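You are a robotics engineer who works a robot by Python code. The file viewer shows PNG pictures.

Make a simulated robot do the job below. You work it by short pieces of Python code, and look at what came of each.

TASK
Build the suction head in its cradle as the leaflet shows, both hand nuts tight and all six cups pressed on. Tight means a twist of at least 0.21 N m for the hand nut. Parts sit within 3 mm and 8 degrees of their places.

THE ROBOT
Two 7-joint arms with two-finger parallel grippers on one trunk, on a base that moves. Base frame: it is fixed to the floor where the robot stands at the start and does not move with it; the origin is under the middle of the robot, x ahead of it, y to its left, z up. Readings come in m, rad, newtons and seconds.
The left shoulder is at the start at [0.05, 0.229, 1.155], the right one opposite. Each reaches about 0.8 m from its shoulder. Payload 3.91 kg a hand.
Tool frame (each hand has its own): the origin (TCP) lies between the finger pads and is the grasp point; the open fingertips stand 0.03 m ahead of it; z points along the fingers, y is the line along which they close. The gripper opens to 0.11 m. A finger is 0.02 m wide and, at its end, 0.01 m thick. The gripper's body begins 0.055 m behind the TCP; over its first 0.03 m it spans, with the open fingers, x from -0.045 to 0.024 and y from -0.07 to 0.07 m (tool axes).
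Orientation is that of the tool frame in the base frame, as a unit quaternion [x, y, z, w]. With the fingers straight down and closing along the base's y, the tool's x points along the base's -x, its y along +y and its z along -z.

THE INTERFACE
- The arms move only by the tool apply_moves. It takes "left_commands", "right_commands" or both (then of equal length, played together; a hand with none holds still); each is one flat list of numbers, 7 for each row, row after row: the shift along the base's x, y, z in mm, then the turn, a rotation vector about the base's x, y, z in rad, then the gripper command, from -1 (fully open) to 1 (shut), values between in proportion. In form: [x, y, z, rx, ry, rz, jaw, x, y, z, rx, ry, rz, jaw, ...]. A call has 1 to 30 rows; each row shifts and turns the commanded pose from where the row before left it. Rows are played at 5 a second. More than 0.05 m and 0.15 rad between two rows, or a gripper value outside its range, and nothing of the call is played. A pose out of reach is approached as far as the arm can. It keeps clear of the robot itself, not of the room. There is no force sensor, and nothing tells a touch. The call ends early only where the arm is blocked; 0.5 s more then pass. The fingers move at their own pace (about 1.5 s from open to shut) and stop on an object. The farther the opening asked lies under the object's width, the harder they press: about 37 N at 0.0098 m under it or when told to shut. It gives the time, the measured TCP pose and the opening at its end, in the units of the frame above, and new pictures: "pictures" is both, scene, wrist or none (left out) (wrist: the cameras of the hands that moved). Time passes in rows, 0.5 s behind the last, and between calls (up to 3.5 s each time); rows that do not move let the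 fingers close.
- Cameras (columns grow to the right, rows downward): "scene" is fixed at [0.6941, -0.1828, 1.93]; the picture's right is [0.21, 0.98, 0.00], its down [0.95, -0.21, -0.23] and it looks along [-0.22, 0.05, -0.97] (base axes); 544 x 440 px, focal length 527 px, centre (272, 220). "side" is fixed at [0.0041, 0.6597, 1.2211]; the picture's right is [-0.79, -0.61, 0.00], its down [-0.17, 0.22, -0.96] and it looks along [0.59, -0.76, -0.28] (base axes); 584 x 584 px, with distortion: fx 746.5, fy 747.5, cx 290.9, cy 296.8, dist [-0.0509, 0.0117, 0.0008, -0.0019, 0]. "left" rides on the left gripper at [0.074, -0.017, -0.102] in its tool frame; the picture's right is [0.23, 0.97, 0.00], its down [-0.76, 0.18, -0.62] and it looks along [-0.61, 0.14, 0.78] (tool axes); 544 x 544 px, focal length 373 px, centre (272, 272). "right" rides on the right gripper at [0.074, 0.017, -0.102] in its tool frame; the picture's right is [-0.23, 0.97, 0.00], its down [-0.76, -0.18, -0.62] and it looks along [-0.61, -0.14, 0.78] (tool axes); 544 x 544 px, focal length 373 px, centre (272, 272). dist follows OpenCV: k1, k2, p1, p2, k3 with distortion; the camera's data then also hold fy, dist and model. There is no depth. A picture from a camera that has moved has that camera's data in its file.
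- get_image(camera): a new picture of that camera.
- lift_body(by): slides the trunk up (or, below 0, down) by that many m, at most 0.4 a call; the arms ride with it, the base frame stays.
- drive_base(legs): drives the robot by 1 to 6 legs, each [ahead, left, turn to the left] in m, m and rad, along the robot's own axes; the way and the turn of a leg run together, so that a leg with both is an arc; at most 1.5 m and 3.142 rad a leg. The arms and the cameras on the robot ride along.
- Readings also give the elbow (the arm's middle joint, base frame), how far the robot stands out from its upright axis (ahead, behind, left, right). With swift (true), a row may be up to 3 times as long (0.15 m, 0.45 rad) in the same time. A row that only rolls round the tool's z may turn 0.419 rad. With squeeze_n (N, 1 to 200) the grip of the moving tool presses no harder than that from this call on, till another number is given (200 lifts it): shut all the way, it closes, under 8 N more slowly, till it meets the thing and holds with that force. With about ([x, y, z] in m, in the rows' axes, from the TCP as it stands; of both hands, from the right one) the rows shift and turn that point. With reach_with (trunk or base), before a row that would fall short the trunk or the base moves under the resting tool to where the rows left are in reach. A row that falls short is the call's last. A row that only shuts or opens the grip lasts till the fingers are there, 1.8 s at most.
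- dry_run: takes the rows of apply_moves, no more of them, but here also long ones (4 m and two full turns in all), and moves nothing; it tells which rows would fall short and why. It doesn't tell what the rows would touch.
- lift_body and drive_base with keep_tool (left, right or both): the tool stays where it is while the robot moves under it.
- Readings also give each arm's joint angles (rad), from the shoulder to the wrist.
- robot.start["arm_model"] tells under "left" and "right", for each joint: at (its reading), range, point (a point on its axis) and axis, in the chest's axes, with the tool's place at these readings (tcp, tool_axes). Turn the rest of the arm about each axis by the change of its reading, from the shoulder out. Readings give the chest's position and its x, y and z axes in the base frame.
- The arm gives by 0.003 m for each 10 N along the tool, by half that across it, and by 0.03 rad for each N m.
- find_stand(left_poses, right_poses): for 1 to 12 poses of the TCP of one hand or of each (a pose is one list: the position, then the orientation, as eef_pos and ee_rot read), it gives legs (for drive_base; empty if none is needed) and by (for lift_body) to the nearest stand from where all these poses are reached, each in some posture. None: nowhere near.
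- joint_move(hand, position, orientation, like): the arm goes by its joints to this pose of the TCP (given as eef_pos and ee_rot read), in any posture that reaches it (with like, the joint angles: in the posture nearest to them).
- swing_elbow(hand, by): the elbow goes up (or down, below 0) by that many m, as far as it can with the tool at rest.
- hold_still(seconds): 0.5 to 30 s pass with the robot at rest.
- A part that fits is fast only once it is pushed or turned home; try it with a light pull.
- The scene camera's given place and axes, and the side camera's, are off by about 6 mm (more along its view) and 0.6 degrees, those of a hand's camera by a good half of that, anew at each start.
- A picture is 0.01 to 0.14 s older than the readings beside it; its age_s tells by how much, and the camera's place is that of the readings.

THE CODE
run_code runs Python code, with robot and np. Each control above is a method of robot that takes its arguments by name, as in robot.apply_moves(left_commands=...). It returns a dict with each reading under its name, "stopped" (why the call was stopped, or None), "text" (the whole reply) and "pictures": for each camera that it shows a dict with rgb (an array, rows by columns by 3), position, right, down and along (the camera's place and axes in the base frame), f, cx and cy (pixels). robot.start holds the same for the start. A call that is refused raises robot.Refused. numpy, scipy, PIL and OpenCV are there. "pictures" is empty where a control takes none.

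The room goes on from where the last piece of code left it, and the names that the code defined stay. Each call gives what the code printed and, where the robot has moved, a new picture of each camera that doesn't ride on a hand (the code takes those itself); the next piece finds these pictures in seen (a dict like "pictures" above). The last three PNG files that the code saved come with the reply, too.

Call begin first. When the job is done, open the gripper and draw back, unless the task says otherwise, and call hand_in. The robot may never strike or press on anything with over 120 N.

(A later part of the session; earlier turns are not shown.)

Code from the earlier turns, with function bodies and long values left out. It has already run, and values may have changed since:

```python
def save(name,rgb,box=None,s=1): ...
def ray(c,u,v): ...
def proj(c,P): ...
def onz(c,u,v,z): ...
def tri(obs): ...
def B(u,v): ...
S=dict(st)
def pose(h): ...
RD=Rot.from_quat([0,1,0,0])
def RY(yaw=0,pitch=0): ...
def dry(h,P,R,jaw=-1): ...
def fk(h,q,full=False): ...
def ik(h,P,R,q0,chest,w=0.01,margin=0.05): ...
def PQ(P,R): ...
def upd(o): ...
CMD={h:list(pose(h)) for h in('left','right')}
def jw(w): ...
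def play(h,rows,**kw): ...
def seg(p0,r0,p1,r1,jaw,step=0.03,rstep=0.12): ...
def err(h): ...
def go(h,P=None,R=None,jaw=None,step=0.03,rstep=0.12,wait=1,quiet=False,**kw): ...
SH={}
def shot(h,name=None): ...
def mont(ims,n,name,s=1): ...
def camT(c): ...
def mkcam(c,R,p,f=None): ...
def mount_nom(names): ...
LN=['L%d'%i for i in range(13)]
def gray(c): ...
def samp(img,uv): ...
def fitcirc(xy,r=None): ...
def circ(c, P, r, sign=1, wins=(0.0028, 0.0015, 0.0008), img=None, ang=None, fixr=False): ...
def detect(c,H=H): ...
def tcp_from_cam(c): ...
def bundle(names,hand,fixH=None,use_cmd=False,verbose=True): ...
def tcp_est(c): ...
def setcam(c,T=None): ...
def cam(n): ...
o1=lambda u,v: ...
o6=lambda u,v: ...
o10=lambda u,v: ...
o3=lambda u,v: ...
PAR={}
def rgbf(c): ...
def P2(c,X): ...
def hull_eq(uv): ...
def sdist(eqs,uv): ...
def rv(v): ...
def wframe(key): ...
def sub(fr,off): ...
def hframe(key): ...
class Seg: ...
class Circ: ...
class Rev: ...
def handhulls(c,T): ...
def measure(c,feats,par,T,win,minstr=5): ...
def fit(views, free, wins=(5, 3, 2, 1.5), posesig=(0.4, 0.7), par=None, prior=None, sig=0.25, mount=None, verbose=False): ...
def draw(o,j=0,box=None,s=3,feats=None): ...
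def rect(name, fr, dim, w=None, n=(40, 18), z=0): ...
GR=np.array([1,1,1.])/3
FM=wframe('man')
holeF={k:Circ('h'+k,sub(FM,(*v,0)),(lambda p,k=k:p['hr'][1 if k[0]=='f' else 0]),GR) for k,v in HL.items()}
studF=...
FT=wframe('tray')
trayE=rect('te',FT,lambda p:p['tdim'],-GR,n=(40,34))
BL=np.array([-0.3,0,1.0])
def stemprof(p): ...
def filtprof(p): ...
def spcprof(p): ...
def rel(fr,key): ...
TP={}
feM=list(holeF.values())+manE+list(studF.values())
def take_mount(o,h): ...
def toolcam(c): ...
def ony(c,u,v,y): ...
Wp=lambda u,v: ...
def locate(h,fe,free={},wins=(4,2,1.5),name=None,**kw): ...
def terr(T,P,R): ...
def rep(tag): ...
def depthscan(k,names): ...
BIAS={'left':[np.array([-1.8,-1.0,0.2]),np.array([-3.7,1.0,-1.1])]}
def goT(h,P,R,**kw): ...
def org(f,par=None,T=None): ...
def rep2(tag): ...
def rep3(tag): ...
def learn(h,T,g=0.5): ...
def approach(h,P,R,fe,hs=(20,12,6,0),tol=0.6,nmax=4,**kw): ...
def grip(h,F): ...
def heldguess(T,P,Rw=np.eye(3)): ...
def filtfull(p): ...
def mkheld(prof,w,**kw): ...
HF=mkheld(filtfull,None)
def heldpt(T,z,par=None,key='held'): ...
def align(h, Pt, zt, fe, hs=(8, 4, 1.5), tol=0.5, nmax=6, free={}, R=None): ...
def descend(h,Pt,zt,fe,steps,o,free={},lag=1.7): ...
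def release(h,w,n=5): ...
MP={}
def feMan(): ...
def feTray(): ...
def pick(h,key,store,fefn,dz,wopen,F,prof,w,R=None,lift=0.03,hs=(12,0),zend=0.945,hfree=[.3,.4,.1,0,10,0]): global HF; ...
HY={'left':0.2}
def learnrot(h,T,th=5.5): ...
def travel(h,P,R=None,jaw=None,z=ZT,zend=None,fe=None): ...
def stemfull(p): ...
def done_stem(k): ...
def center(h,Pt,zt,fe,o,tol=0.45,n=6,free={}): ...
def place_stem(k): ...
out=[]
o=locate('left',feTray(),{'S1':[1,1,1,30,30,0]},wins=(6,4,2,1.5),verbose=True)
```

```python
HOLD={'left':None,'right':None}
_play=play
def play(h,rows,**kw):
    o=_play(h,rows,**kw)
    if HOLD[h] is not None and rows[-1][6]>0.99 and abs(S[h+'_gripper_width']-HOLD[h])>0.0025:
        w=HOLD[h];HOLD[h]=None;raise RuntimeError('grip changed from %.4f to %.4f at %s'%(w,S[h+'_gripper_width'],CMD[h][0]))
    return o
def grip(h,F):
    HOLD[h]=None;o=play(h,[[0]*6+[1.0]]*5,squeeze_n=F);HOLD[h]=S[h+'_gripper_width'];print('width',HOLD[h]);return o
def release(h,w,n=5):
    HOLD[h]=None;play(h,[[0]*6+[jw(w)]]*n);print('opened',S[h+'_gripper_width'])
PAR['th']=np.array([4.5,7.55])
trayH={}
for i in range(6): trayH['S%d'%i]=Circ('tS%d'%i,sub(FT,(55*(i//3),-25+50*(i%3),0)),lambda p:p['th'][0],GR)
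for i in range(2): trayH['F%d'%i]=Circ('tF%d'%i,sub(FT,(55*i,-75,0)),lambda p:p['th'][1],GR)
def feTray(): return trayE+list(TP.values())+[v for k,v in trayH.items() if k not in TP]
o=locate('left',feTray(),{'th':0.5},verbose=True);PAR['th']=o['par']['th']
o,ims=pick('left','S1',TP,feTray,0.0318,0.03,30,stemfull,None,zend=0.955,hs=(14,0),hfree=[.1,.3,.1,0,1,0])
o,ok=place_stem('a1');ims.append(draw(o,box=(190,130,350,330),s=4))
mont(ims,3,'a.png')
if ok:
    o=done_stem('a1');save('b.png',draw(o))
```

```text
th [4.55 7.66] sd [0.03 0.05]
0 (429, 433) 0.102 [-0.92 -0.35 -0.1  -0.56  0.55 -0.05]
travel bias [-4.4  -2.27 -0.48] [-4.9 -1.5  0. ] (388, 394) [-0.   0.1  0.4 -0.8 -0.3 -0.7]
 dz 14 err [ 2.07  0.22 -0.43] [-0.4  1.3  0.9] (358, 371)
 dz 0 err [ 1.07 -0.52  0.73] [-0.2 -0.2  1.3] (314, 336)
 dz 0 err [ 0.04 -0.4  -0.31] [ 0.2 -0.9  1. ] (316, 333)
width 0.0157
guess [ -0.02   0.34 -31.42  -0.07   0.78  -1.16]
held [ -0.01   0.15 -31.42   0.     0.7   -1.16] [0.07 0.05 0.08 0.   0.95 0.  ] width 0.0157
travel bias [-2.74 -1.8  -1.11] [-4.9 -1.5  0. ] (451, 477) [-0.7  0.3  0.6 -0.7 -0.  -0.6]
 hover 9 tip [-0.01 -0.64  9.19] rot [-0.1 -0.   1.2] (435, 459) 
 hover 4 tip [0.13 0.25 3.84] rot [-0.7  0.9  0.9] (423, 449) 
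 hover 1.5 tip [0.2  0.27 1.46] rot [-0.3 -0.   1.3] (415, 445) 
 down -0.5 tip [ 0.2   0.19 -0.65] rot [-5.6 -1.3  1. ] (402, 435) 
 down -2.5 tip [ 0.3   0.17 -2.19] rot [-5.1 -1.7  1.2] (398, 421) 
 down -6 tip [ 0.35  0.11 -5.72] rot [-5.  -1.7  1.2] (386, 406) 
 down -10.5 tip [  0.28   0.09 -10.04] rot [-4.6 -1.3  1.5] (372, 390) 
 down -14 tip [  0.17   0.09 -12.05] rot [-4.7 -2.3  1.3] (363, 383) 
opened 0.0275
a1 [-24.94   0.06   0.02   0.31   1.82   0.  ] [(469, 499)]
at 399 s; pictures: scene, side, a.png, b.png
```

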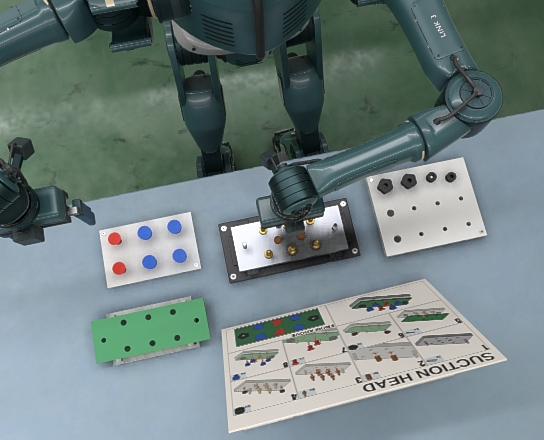

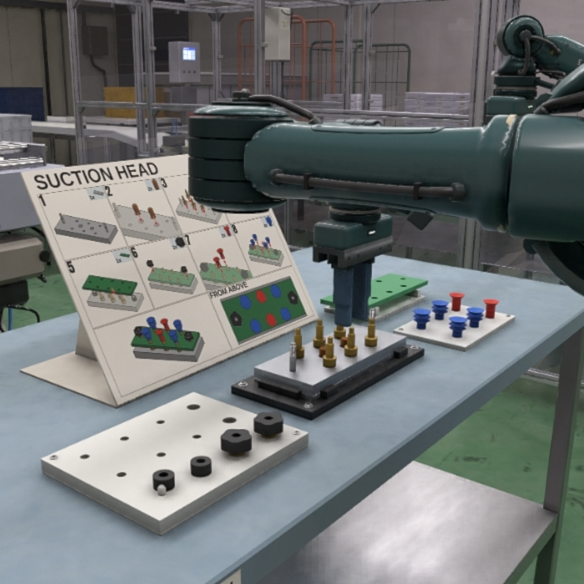

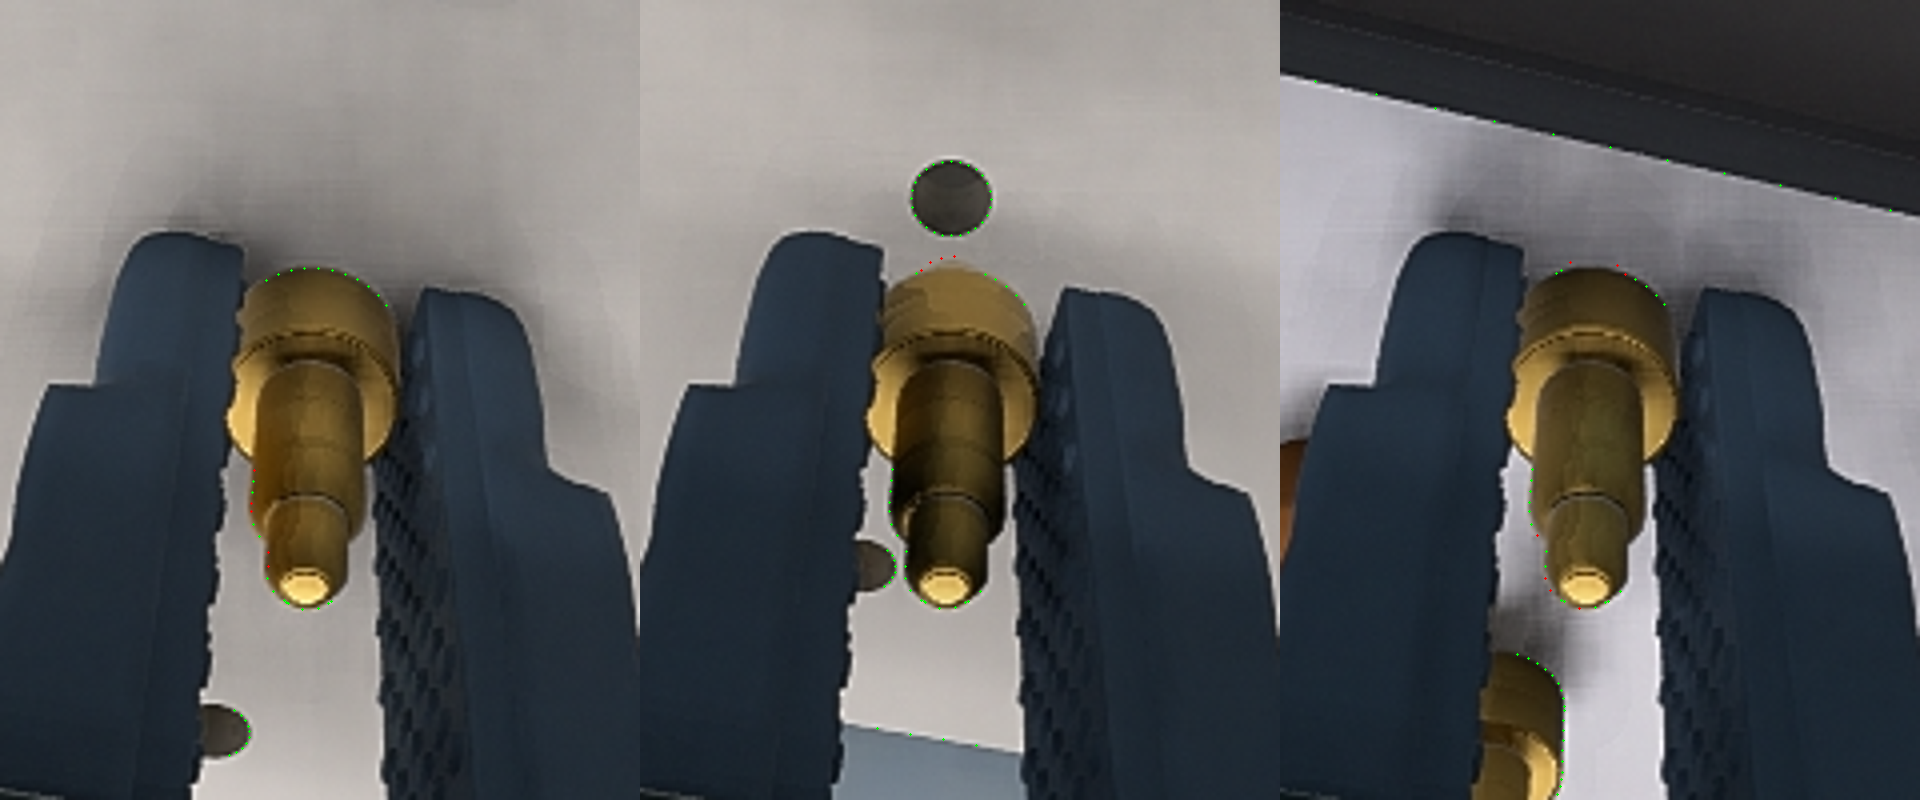

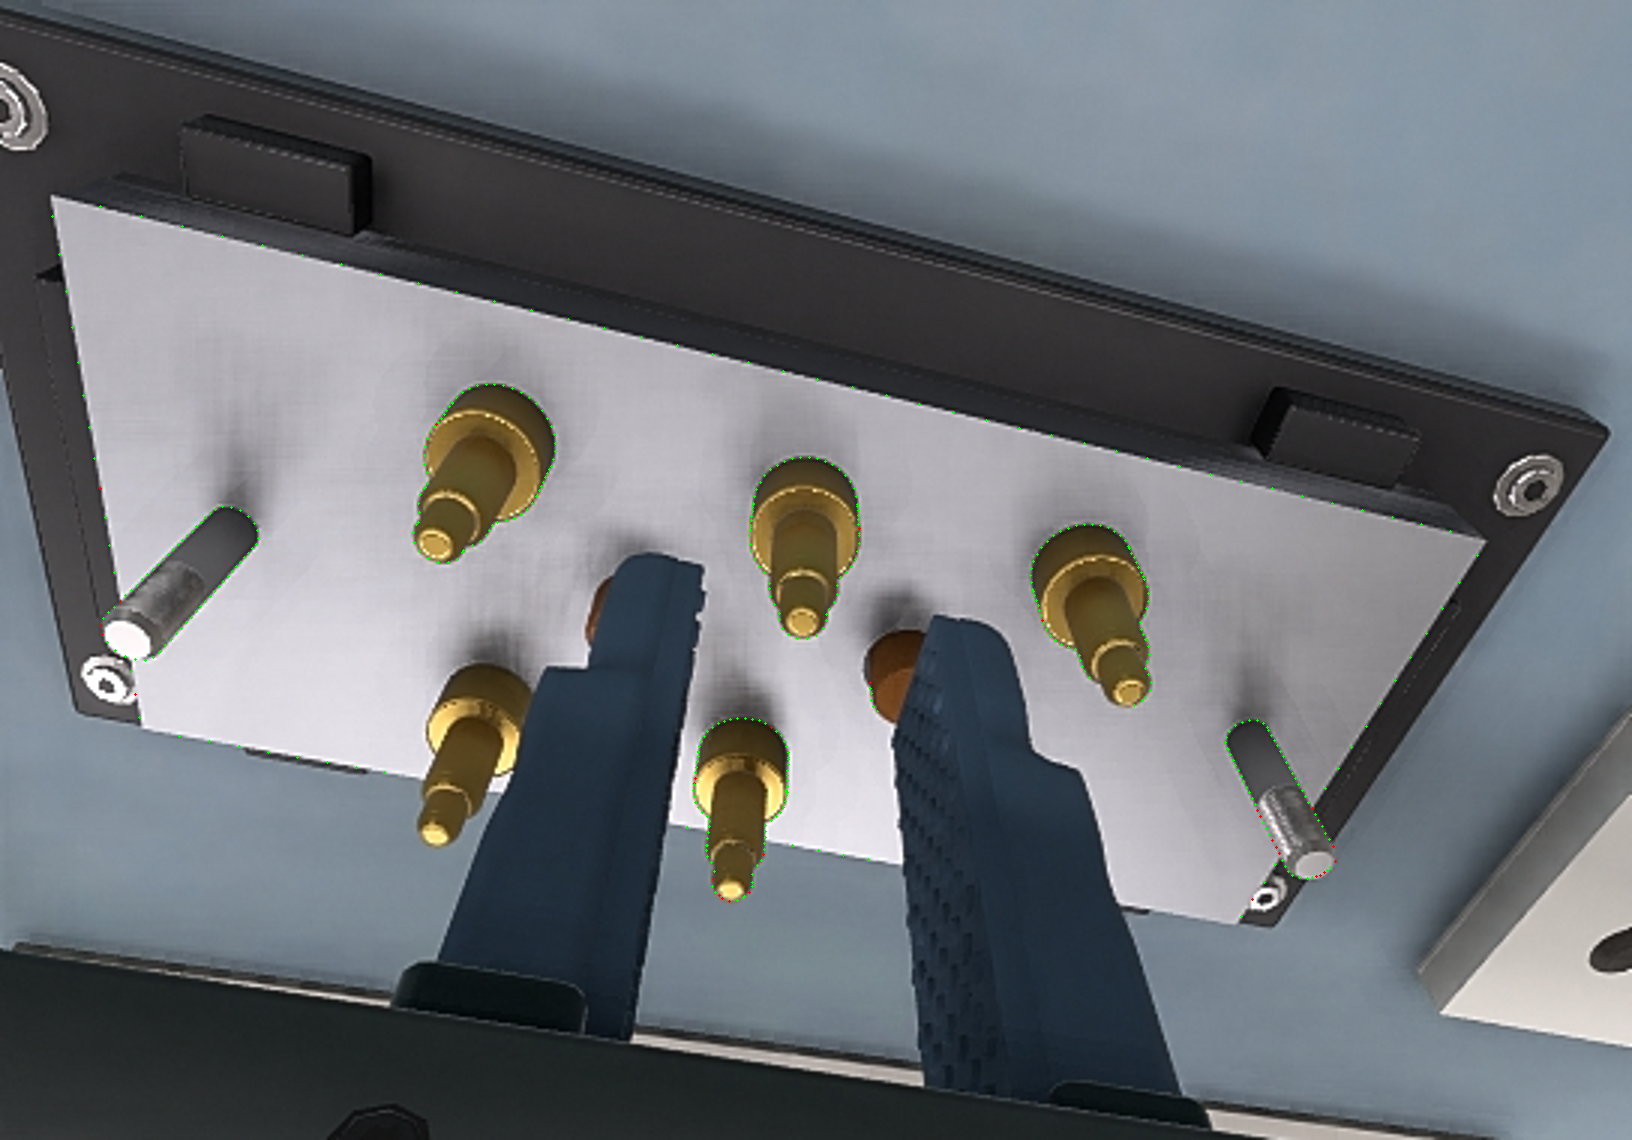

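```python
PAR['spc']=np.array([9.92,11.85])
def place_spacer(k):
    Ps=org(studF[k]);fe=feMan()+[HF];Pt=Ps+[0,0,0.035]
    travel('left',Ps,zend=0.975,fe=fe)
    o=align('left',Pt,0,fe,hs=(9,4,1.5),tol=0.55);im=draw(o,box=(190,130,350,330),s=4)
    o,ok=descend('left',Pt,0,fe,[-0.5,-2.5,-6,-12,-20,-28,-33.5],o,lag=1.8)
    if ok:
        o=center('left',Pt,0,fe,o,tol=0.6,n=3)
        o,_=descend('left',Pt,0,fe,[-36.5],o,lag=4)
    return o,ok,[im,draw(o,box=(190,130,350,330),s=4)]
def done_spacer(k):
    release('left',0.032)
    PAR['mP'+k]=np.array([0,90 if k=='L' else -90,0,0,0,0.]);MP['P'+k]=Rev('mP'+k,rel(FM,'mP'+k),spcprof,GR);studF[k].zr=(14,99);MP['P'+k].ign=('stud'+k,)
    go('left',CMD['left'][0]+[0,0,0.048],step=0.01,wait=2,quiet=True)
    o=locate('left',feMan(),{'mP'+k:[.5,.5,.3,0,0,0]});PAR['mP'+k]=o['par']['mP'+k];print(k,PAR['mP'+k].round(2),o['n'])
    return o
o,ims=pick('left','P0',TP,feTray,0.0315,0.029,30,spcprof,GR,zend=0.945,hs=(14,0),hfree=[.2,.3,.1,0,1,0],lift=0.022)
PAR['sph']=np.array([4.6]);hc=Circ('sph',sub(hframe('held'),(0,0,11.9)),lambda p:p['sph'][0],GR);hc.front=True
o=locate('left',feTray()+[HF,hc],{'sph':1},verbose=True)
o,ok,i2=place_spacer('R')
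mont(ims+i2,4,'a.png',0.75)
if ok:
    o=done_spacer('R');save('b.png',draw(o))
```

```text
travel bias [-2.5  -1.08 -0.95] [-4.9 -1.5  0. ] (282, 282) [ 0.1 -0.   0.6 -0.1 -0.3  0.2]
 dz 14 err [-0.47  0.27  0.04] [-0.6 -0.9  0.2] (178, 179)
 dz 0 err [ 0.24  0.04 -0.29] [-0.9 -1.3  0.1] (161, 165)
width 0.0188
guess [ -0.24  -0.02 -31.36   0.63   1.31  -0.46]
held [ -0.24   0.18 -31.34   0.     1.31  -0.46] [0.06 0.07 0.09 0.   1.   0.  ] width 0.0188
sph [4.5] sd [0.06]
0 (191, 199) 0.107 [-0.13  0.53  0.15  0.03 -0.2   0.22]
travel bias [-2.04 -0.53 -0.28] [-4.9 -1.5  0. ] (499, 548) [ 0.4  0.4 -0.3  0.3 -0.1 -1.1]
 hover 9 tip [0.51 0.34 9.55] rot [-1.1 -1.4 -0.1] (464, 504) 
 hover 4 tip [-0.84 -0.11  4.09] rot [-0.7 -1.5 -0. ] (443, 482) 
 hover 1.5 tip [ 0.14 -0.28  1.65] rot [-1.2 -1.  -0.2] (432, 466) 
 down -0.5 tip [ 0.06 -0.33 -1.  ] rot [-4.9 -2.2 -0.5] (429, 466) 
 down -2.5 tip [ 0.1  -0.41 -2.16] rot [-5.6 -2.2 -0.1] (418, 462) 
 down -6 tip [-0.01 -0.43 -5.83] rot [-5.  -2.3 -0.7] (409, 447) 
 down -12 tip [ -0.6   -0.15 -12.08] rot [-5.3 -1.7 -0.3] (382, 424) 
 down -20 tip [  0.21   0.38 -20.06] rot [-5.9 -3.4 -0.7] (352, 384) 
 down -28 tip [ -0.52  -0.42 -28.29] rot [-6.  -3.3 -0.7] (320, 352) 
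 down -33.5 tip [ -0.11  -0.62 -33.44] rot [-5.9 -2.7 -0.7] (307, 337) 
 centre [ -0.06  -0.44 -33.39]
 down -36.5 tip [  0.09  -0.34 -35.03] rot [-5.6 -3.3 -0.3] (312, 340) 
opened 0.032
R [  0.15 -90.31  -0.04   0.     0.     0.  ] [(468, 522)]
at 428 s; pictures: scene, side, a.png, b.png
```

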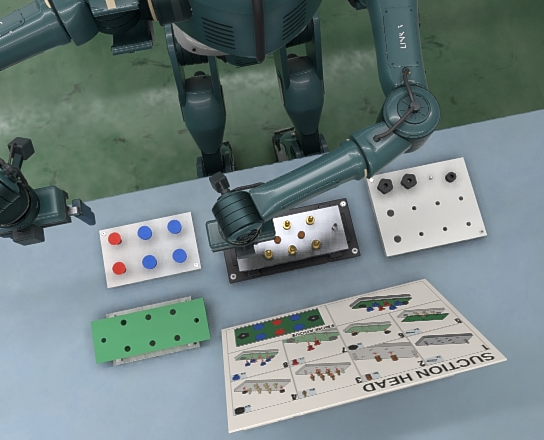

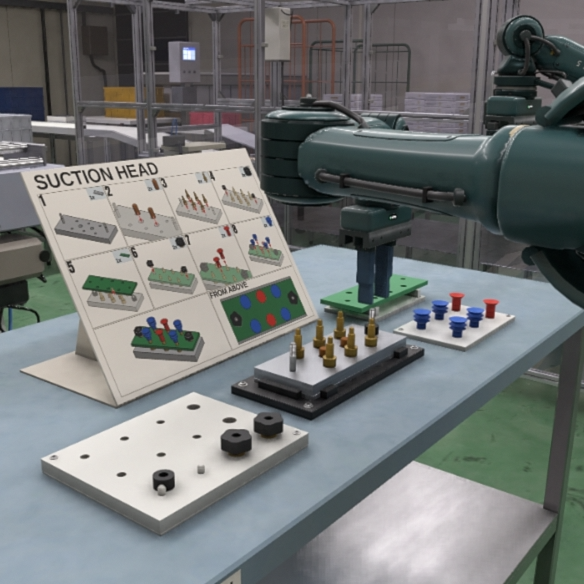

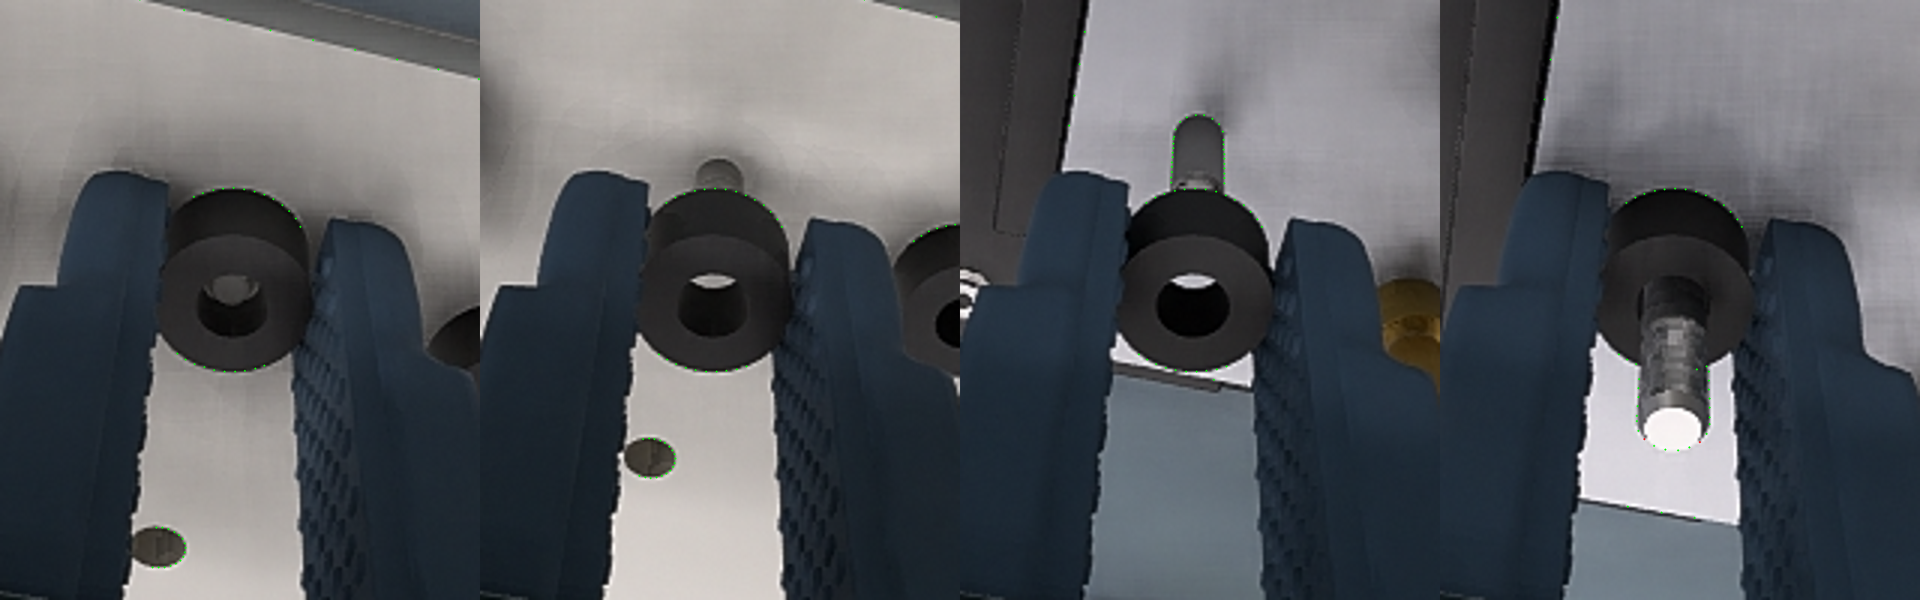

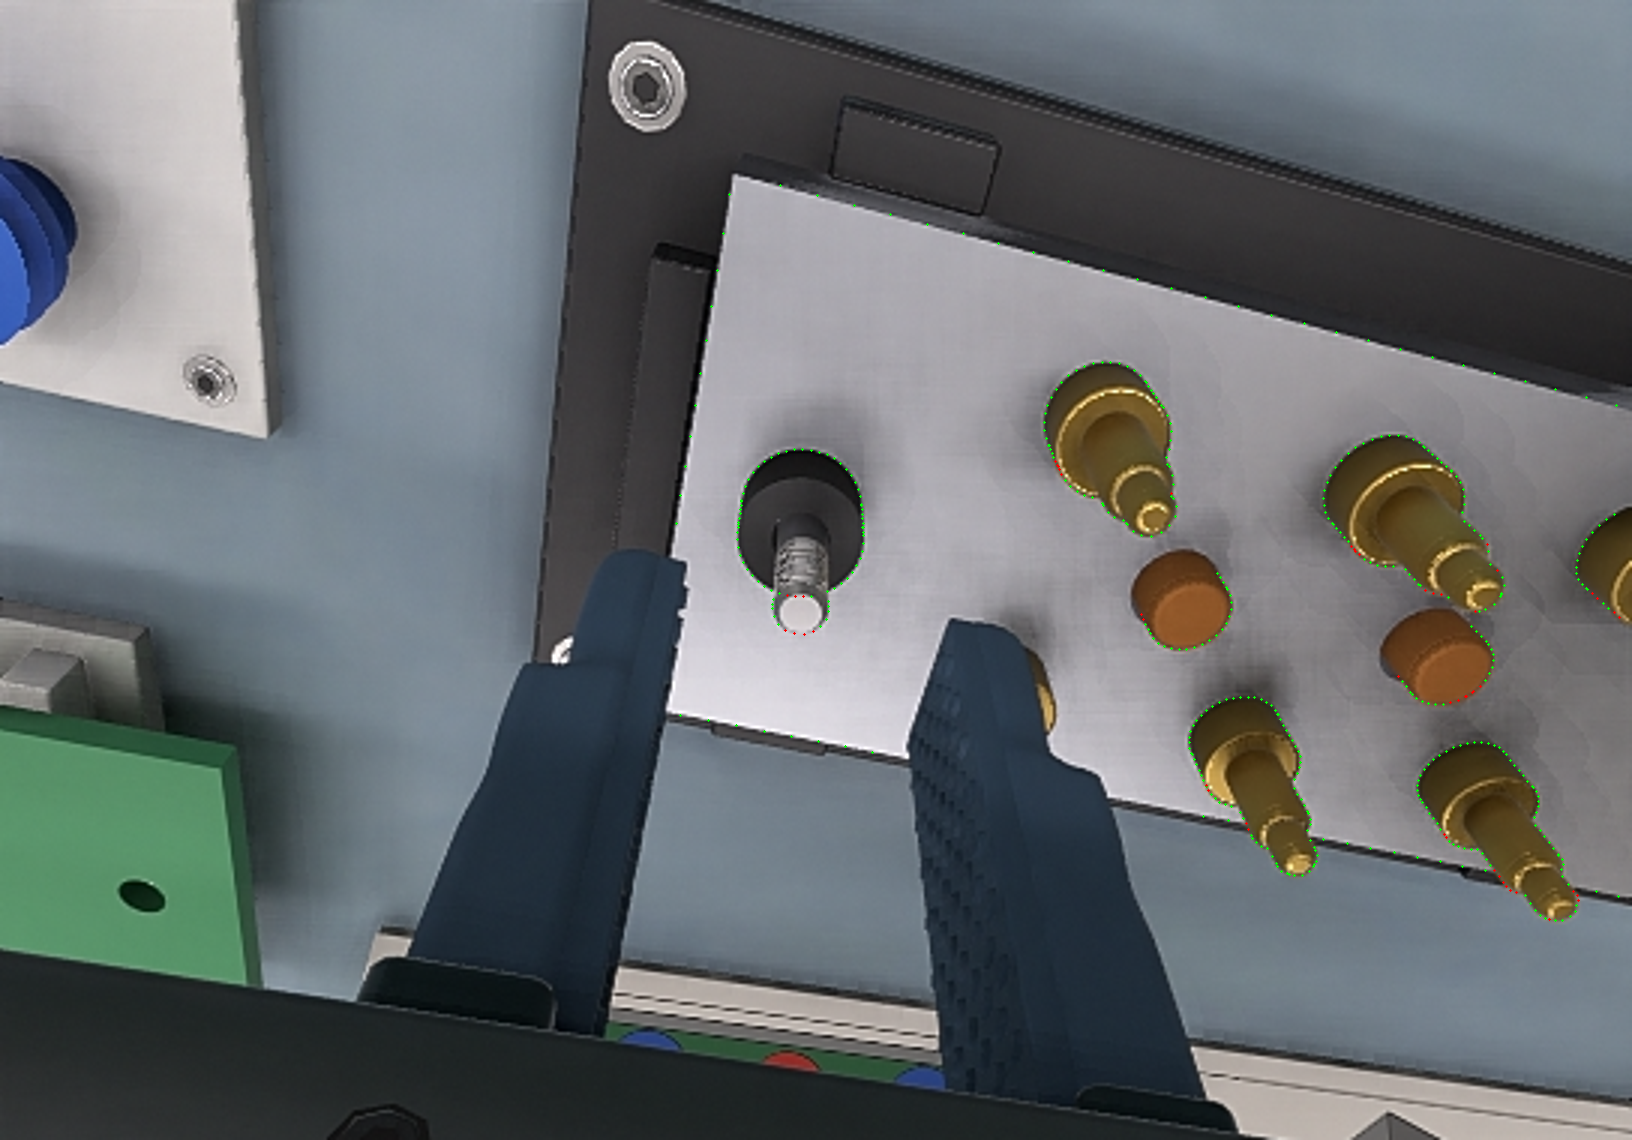

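```python
def pick(h,key,store,fefn,dz,wopen,F,prof,w,R=None,lift=0.03,hs=(12,0),zend=0.945,hfree=[.3,.4,.1,0,10,0]):
    global HF
    R=RY(0) if R is None else R
    P0=org(store[key]);P=P0+[0,0,dz]
    travel(h,P,R,jaw=jw(wopen),zend=zend,fe=fefn())
    approach(h,P,R,fefn(),hs=hs)
    grip(h,F)
    o=locate(h,fefn());i1=draw(o,box=(190,130,350,330),s=4)
    PAR['held']=heldguess(o['T'][0],P0,(R*RD.inv()).as_matrix());print('guess',PAR['held'].round(2));PAR['held'][1]=HY[h];PAR['held'][3]=0
    del store[key]
    go(h,CMD[h][0]+[0,0,lift],step=0.005,wait=2,quiet=True)
    HF=mkheld(prof,w)
    o=locate(h,fefn()+[HF],{'held':hfree},wins=(3,2,1.5));print('held',o['par']['held'].round(2),o['sd']['held'].round(2),'width',S[h+'_gripper_width'])
    PAR['held']=o['par']['held']
    return o,[i1,draw(o,box=(190,130,350,330),s=4)]
P=org(TP['P1'])
travel('left',P,jaw=jw(0.032))
print(dry('left',P+[0,0,0.03],RY(120)))
o,ims=pick('left','P1',TP,feTray,0.0315,0.032,30,spcprof,GR,R=RY(120),zend=0.945,hs=(14,0),hfree=[.2,.3,.1,0,1,0],lift=0.022)
mont(ims,2,'a.png');save('b.png',draw(o))
```

```text
every row is in reach
travel bias [-3.2   0.38  0.11] [ 2.9 -1.5  0. ] (172, 174) [-0.5  0.7  0.8  0.2  0.1  0.1]
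 dz 14 err [0.5  0.51 0.38] [1.2 3.7 3. ] (172, 176)
 dz 0 err [0.19 0.49 0.37] [-1.  -3.1  2.4] (142, 156)
width 0.018
guess [ -0.23   0.54 -31.85   2.46  -2.64  -1.11]
held [ -0.49   0.22 -31.88   0.    -2.67  -1.11] [0.07 0.1  0.09 0.   1.   0.  ] width 0.018
at 443 s; pictures: scene, side, a.png, b.png
```

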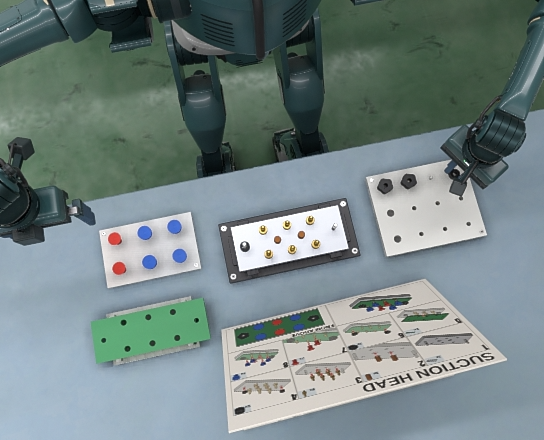

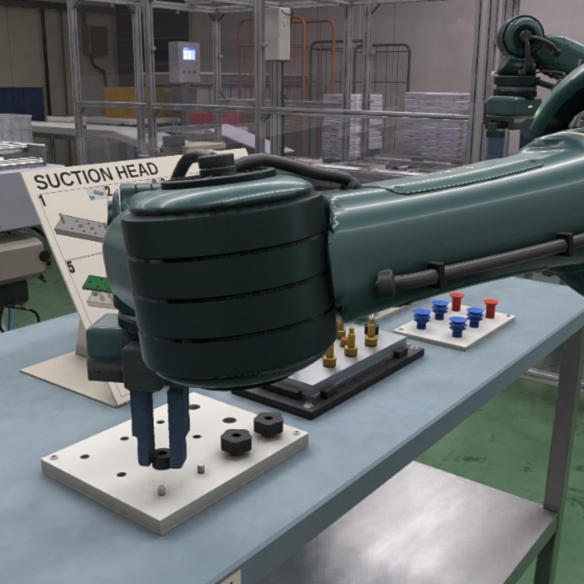

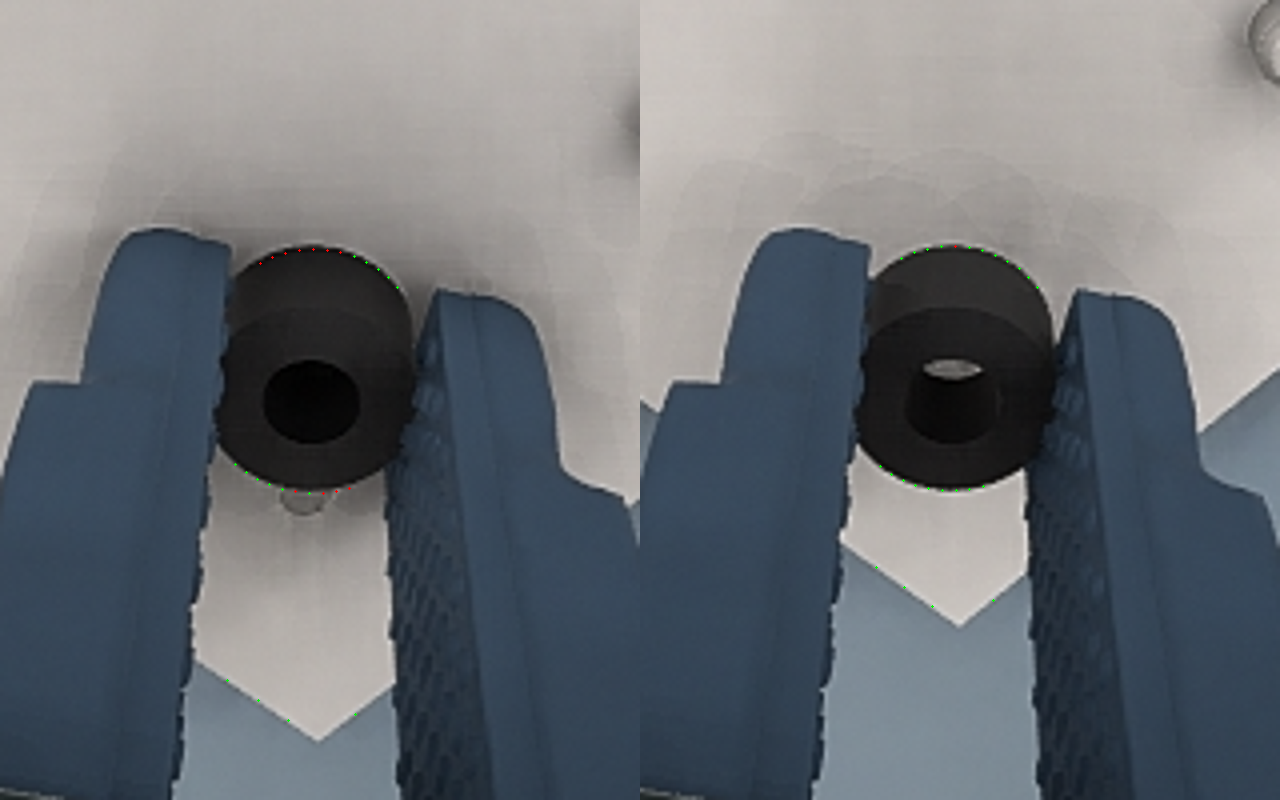

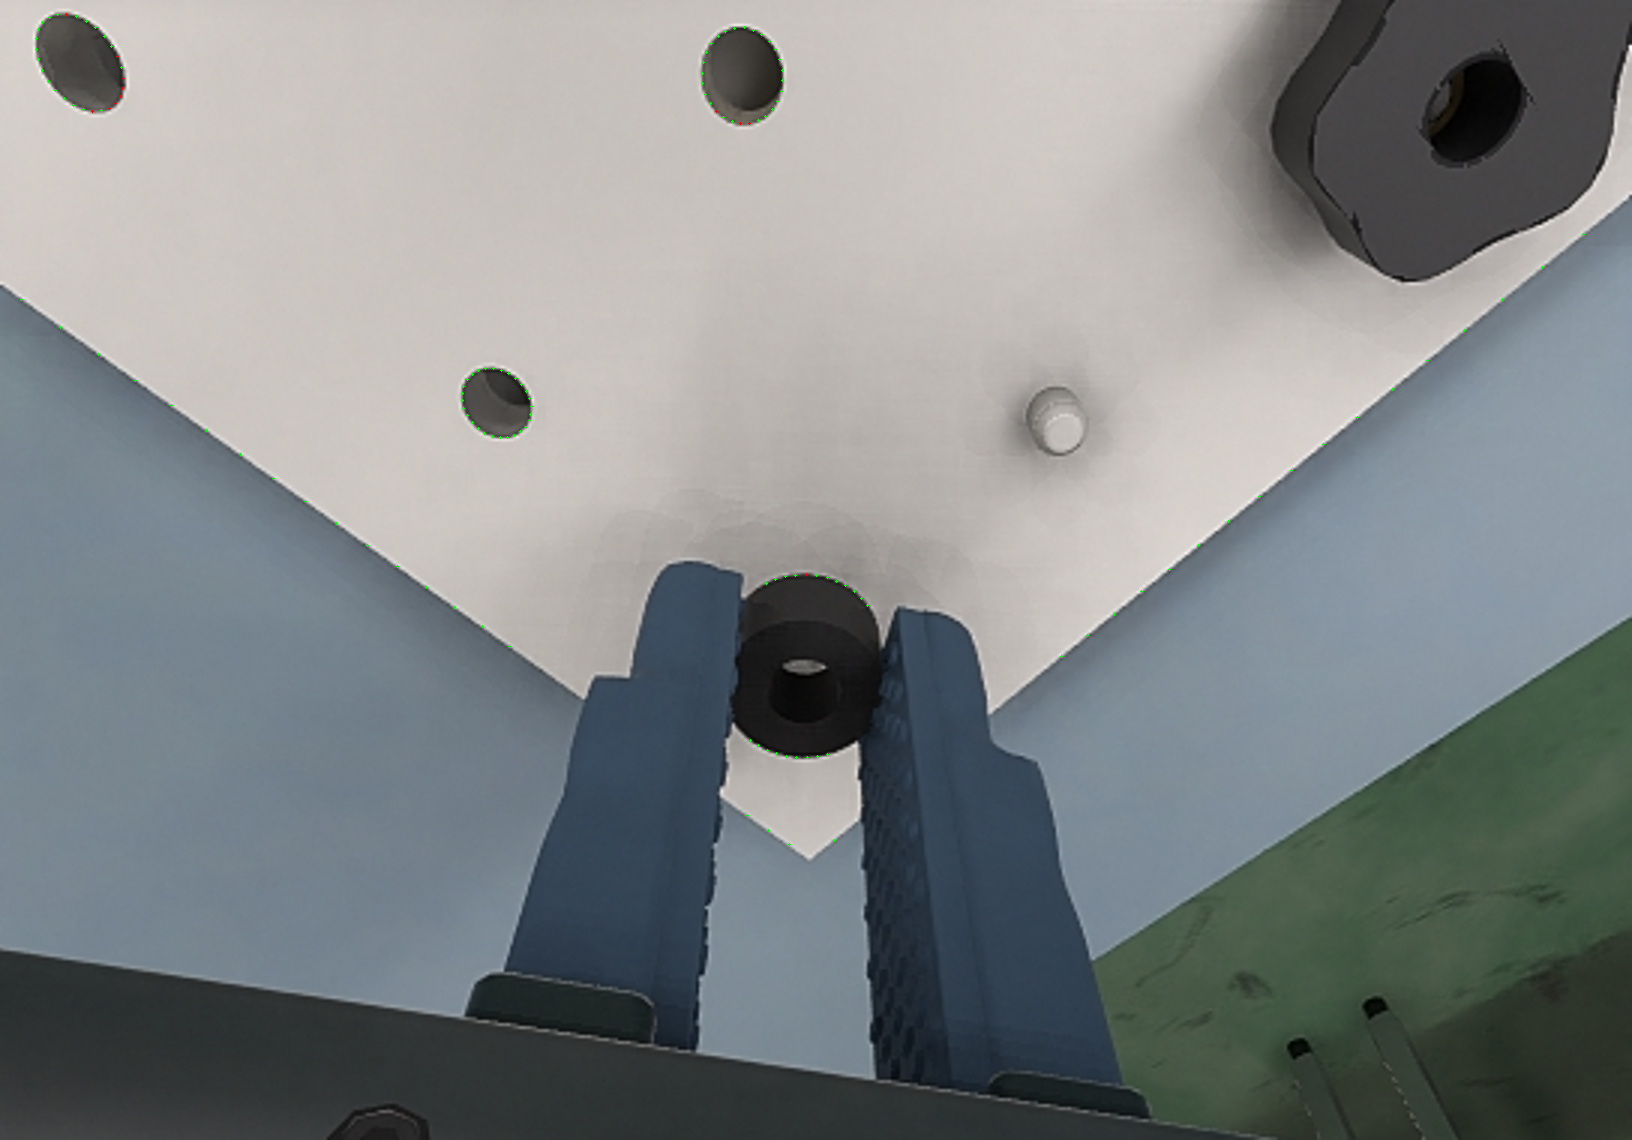

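```python
o,ok,i2=place_spacer('L')
mont(i2,2,'a.png',0.75)
if ok:
    o=done_spacer('L');save('b.png',draw(o))
```

```text
travel bias [-1.88  0.06  1.  ] [ 2.9 -1.5  0. ] (428, 461) [-0.4  0.7  0.5 -0.3  0.  -0.4]
 hover 9 tip [ 0.75 -0.73  8.83] rot [-5.   4.4 -0.5] (369, 405) 
 hover 4 tip [-0.53 -1.05  3.63] rot [-4.6  3.9 -1.4] (353, 379) 
 hover 1.5 tip [-0.2   0.03  1.59] rot [-4.1  3.7 -0.9] (348, 380) 
 down -0.5 tip [-0.15  0.   -0.88] rot [-1.7  2.5 -1. ] (347, 373) 
 down -2.5 tip [-0.2  -0.06 -3.35] rot [-2.4  2.6 -1.1] (342, 364) 
 down -6 tip [-0.35 -0.09 -6.2 ] rot [-2.4  3.8 -1.2] (338, 356) 
 down -12 tip [ -0.27   0.88 -12.72] rot [-1.9  3.  -1.2] (306, 338) 
 down -20 tip [ -0.03   0.64 -20.17] rot [-2.3  2.7 -1.2] (289, 310) 
 down -28 tip [ -0.27   0.58 -27.96] rot [-2.5  3.8 -1. ] (279, 299) 
 down -33.5 tip [ -0.61   0.01 -33.46] rot [-2.4 -0.1 -1.1] (275, 295) 
 centre [ -0.35   0.5  -33.63]
 down -36.5 tip [ -0.26   0.55 -35.05] rot [-2.6  1.7 -2. ] (269, 290) 
opened 0.0319
L [-0.23 90.59 -0.12  0.    0.    0.  ] [(367, 398)]
at 464 s; pictures: scene, side, a.png, b.png
```

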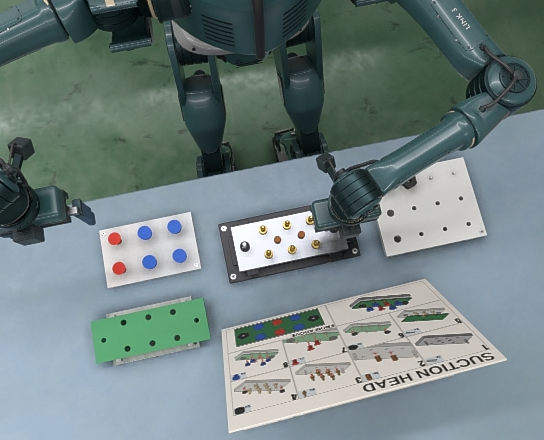

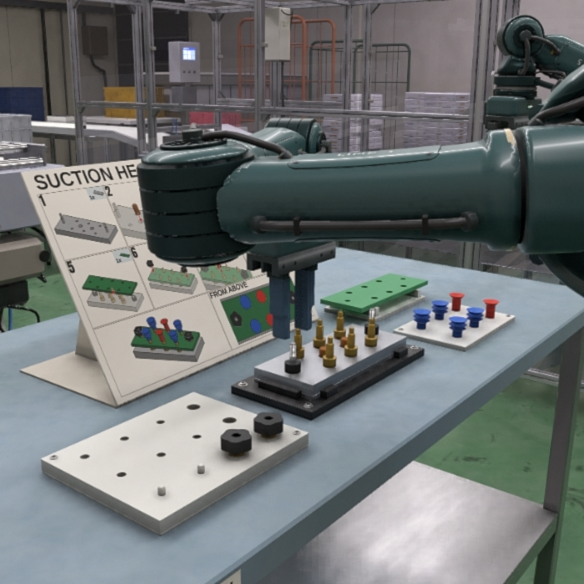

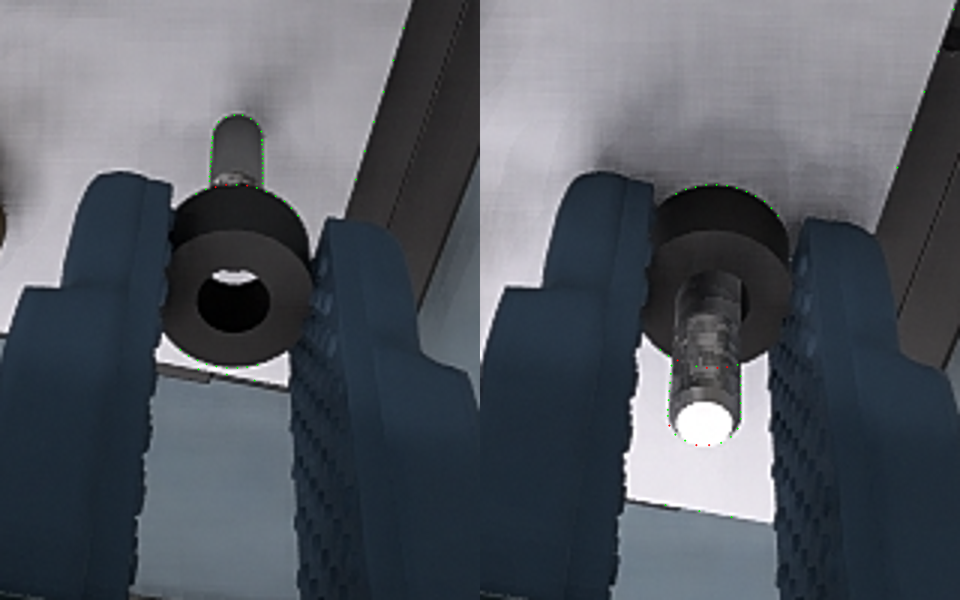

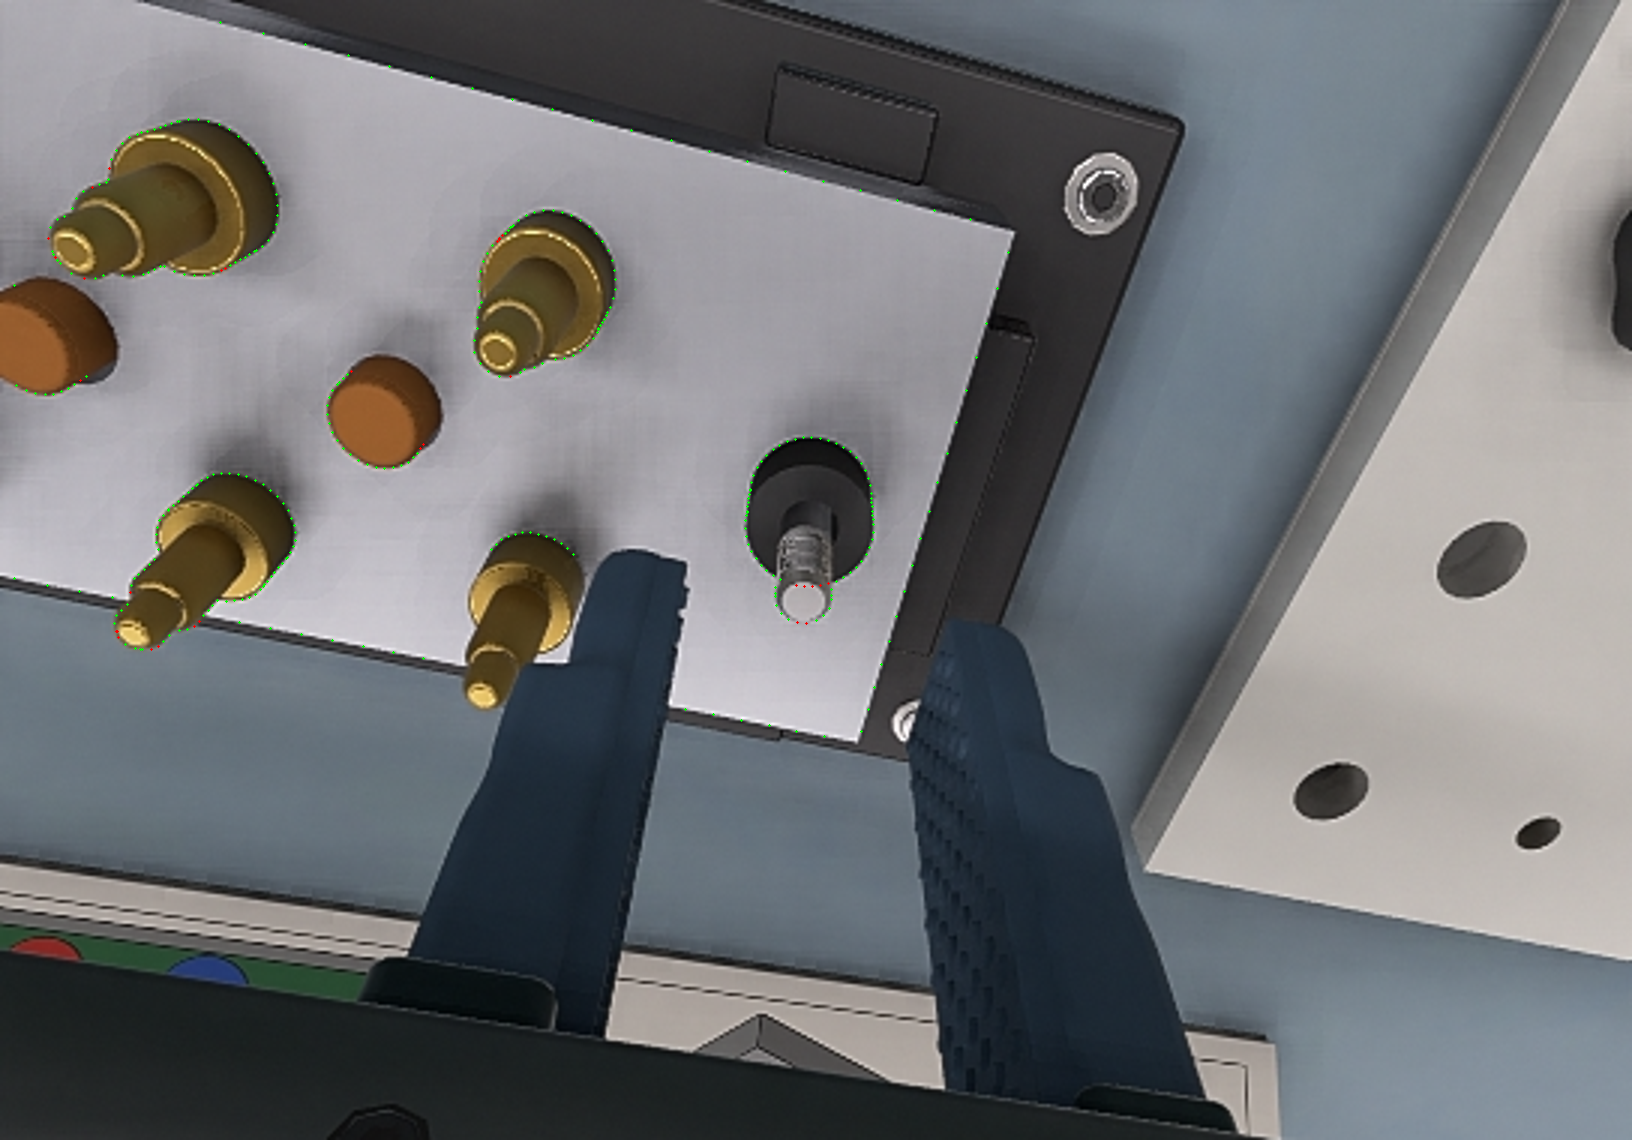

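```python
# cradle screws from the early views
PAR['cr']=np.array([514.3,-95.7,863.6,0,0,0.]);PAR['crd']=np.array([50.,125,6.0]);FC=wframe('cr')
crF=[Circ('cs%d%d'%(a,b),sub(FC,(lambda p,a=a,b=b:(a*p['crd'][0],b*p['crd'][1],0))),lambda p:p['crd'][2],-GR,n=22) for a in(-1,1) for b in(-1,1)]
mblock=Rev('dummy',FM,[(1,0),(1,1)],use=False)
o=fit([(SH[n],feM+crF) for n in LN],{'cr':[1,1,2,0,0,3],'crd':[1,1,1]},wins=(4,2,1.5));print(o['par']['cr'],o['par']['crd'],o['sd']['cr'],o['sd']['crd'])
PAR['cr']=o['par']['cr'];PAR['crd']=o['par']['crd'];save('c.png',draw(o,9))
vs=[]
for P,R in(([0.50,-0.10,1.0],RY(0)),([0.55,-0.10,0.99],RY(0,-15)),([0.51,-0.08,1.01],RY(70))):
    go('left',P,R,wait=2,quiet=True,jaw=-1);vs.append(shot('left'))
free={'m'+k:[.6,.6,.2,0,0,0] for k in('a0','a1','a2','b0','b1','b2','PL','PR')};free['man']=[1,1,0,0,0,4]
for k in('a0','a1','a2','b0','b1','b2'): PAR['m'+k][3:]=0
o=fit([(v,feMan()+crF) for v in vs],free,verbose=True);PAR.update({k:o['par'][k] for k in free})
go('left',[0.44,0.24,1.05],RY(0))
go('right',[0.48,-0.40,1.03],RY(0))
views=[([0.50,-0.10,1.0],0,0),([0.53,-0.10,0.99],0,-15),([0.50,-0.10,1.0],0,15),([0.51,-0.10,1.0],-30,0),([0.51,-0.10,1.0],-60,0),([0.51,-0.10,1.0],-90,0),([0.50,-0.11,1.0],-120,0),([0.51,-0.13,1.0],-90,-15),([0.51,-0.11,1.0],-90,15),([0.50,-0.10,1.04],-45,-10),([0.50,-0.10,1.0],25,0),([0.50,-0.10,1.0],45,0),([0.50,-0.05,0.98],0,0),([0.50,-0.15,0.98],0,0)]
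ims=[]
for i,(P,y,p) in enumerate(views):
    go('right',P,RY(y,p),wait=3)
    c=shot('right','R%d'%i);ims.append(c['rgb'][:380])
mont(ims[:12],4,'a.png',0.9)
```

```text
[514.5374 -95.8022 863.0671   0.       0.      -0.2142] [ 50.0331 125.023    5.637 ] [0.0387 0.026  0.1083 0.     0.     0.1741] [0.0311 0.0578 0.0144]
ma0 [-25.12 -48.39   0.07   0.     0.     0.  ] sd [0.04 0.04 0.13 0.   0.   0.  ]
ma1 [-25.     0.07   0.13   0.     0.     0.  ] sd [0.03 0.04 0.12 0.   0.   0.  ]
ma2 [-24.7   47.45   0.05   0.     0.     0.  ] sd [0.03 0.05 0.12 0.   0.   0.  ]
mb0 [ 24.54 -47.46   0.17   0.     0.     0.  ] sd [0.05 0.04 0.14 0.   0.   0.  ]
mb1 [25.29 -0.5   0.11  0.    0.    0.  ] sd [0.05 0.04 0.14 0.   0.   0.  ]
mb2 [24.53 47.73  0.06  0.    0.    0.  ] sd [0.05 0.06 0.13 0.   0.   0.  ]
mPL [-0.26 90.68 -0.12  0.    0.    0.  ] sd [0.05 0.08 0.13 0.   0.   0.  ]
mPR [  0.09 -90.4   -0.07   0.     0.     0.  ] sd [0.05 0.06 0.14 0.   0.   0.  ]
man [514.48 -95.72 882.31   0.     0.    -0.06] sd [0.05 0.06 0.   0.   0.   0.43]
0 (654, 709) 0.127 [-0.08 -0.47  0.35 -0.24  0.06  0.47]
1 (587, 666) 0.168 [ 0.21 -0.11 -0.44 -0.55  0.13 -1.08]
2 (518, 559) 0.137 [-0.04  0.18  0.6  -0.21  0.41  0.71]
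left at [0.44 0.24 1.05] err mm [-1.4 -0.2 -1.3] mrad [-4. -0. -0.] w 0.1099
right at [ 0.48 -0.4   1.03] err mm [0.5 1.4 0.3] mrad [-2. -2.  2.] w 0.1099
right at [ 0.5 -0.1  1. ] err mm [1.  0.5 1.8] mrad [-2. -4.  2.] w 0.1099
right at [ 0.53 -0.1   0.99] err mm [-0.2  2.   0.2] mrad [-1. -1.  4.] w 0.1099
right at [ 0.5 -0.1  1. ] err mm [1.6 1.5 0.1] mrad [ 1. -7.  4.] w 0.1099
right at [ 0.51 -0.1   1.  ] err mm [ 0.5 -0.2  0.2] mrad [-5. -5.  4.] w 0.1099
right at [ 0.51 -0.1   1.  ] err mm [0.7 0.3 0.2] mrad [-6. -6.  7.] w 0.1099
right at [ 0.51 -0.1   1.  ] err mm [0.7 1.4 1.1] mrad [-7. -4.  7.] w 0.1099
right at [ 0.5  -0.11  1.  ] err mm [0.3 0.7 2.3] mrad [-8. -2.  4.] w 0.1099
right at [ 0.51 -0.13  1.  ] err mm [-0.   1.7  0.3] mrad [-2. -2.  5.] w 0.1099
right at [ 0.51 -0.11  1.  ] err mm [-0.3  0.   2. ] mrad [-8.  1.  4.] w 0.1099
right at [ 0.5  -0.1   1.04] err mm [1.  0.9 1.9] mrad [-5. -6.  3.] w 0.1099
right at [ 0.5 -0.1  1. ] err mm [-0.8  0.1  1.3] mrad [ 3. -5.  5.] w 0.1099
right at [ 0.5 -0.1  1. ] err mm [-1.   0.2  1.3] mrad [ 4. -5.  8.] w 0.1099
right at [ 0.5  -0.05  0.98] err mm [-0.3  0.7  2. ] mrad [-0. -2.  6.] w 0.1099
right at [ 0.5  -0.15  0.98] err mm [-0.5  3.5  0.4] mrad [ 2. -4.  6.] w 0.1099
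at 499 s; pictures: scene, side, c.png, a.png
```

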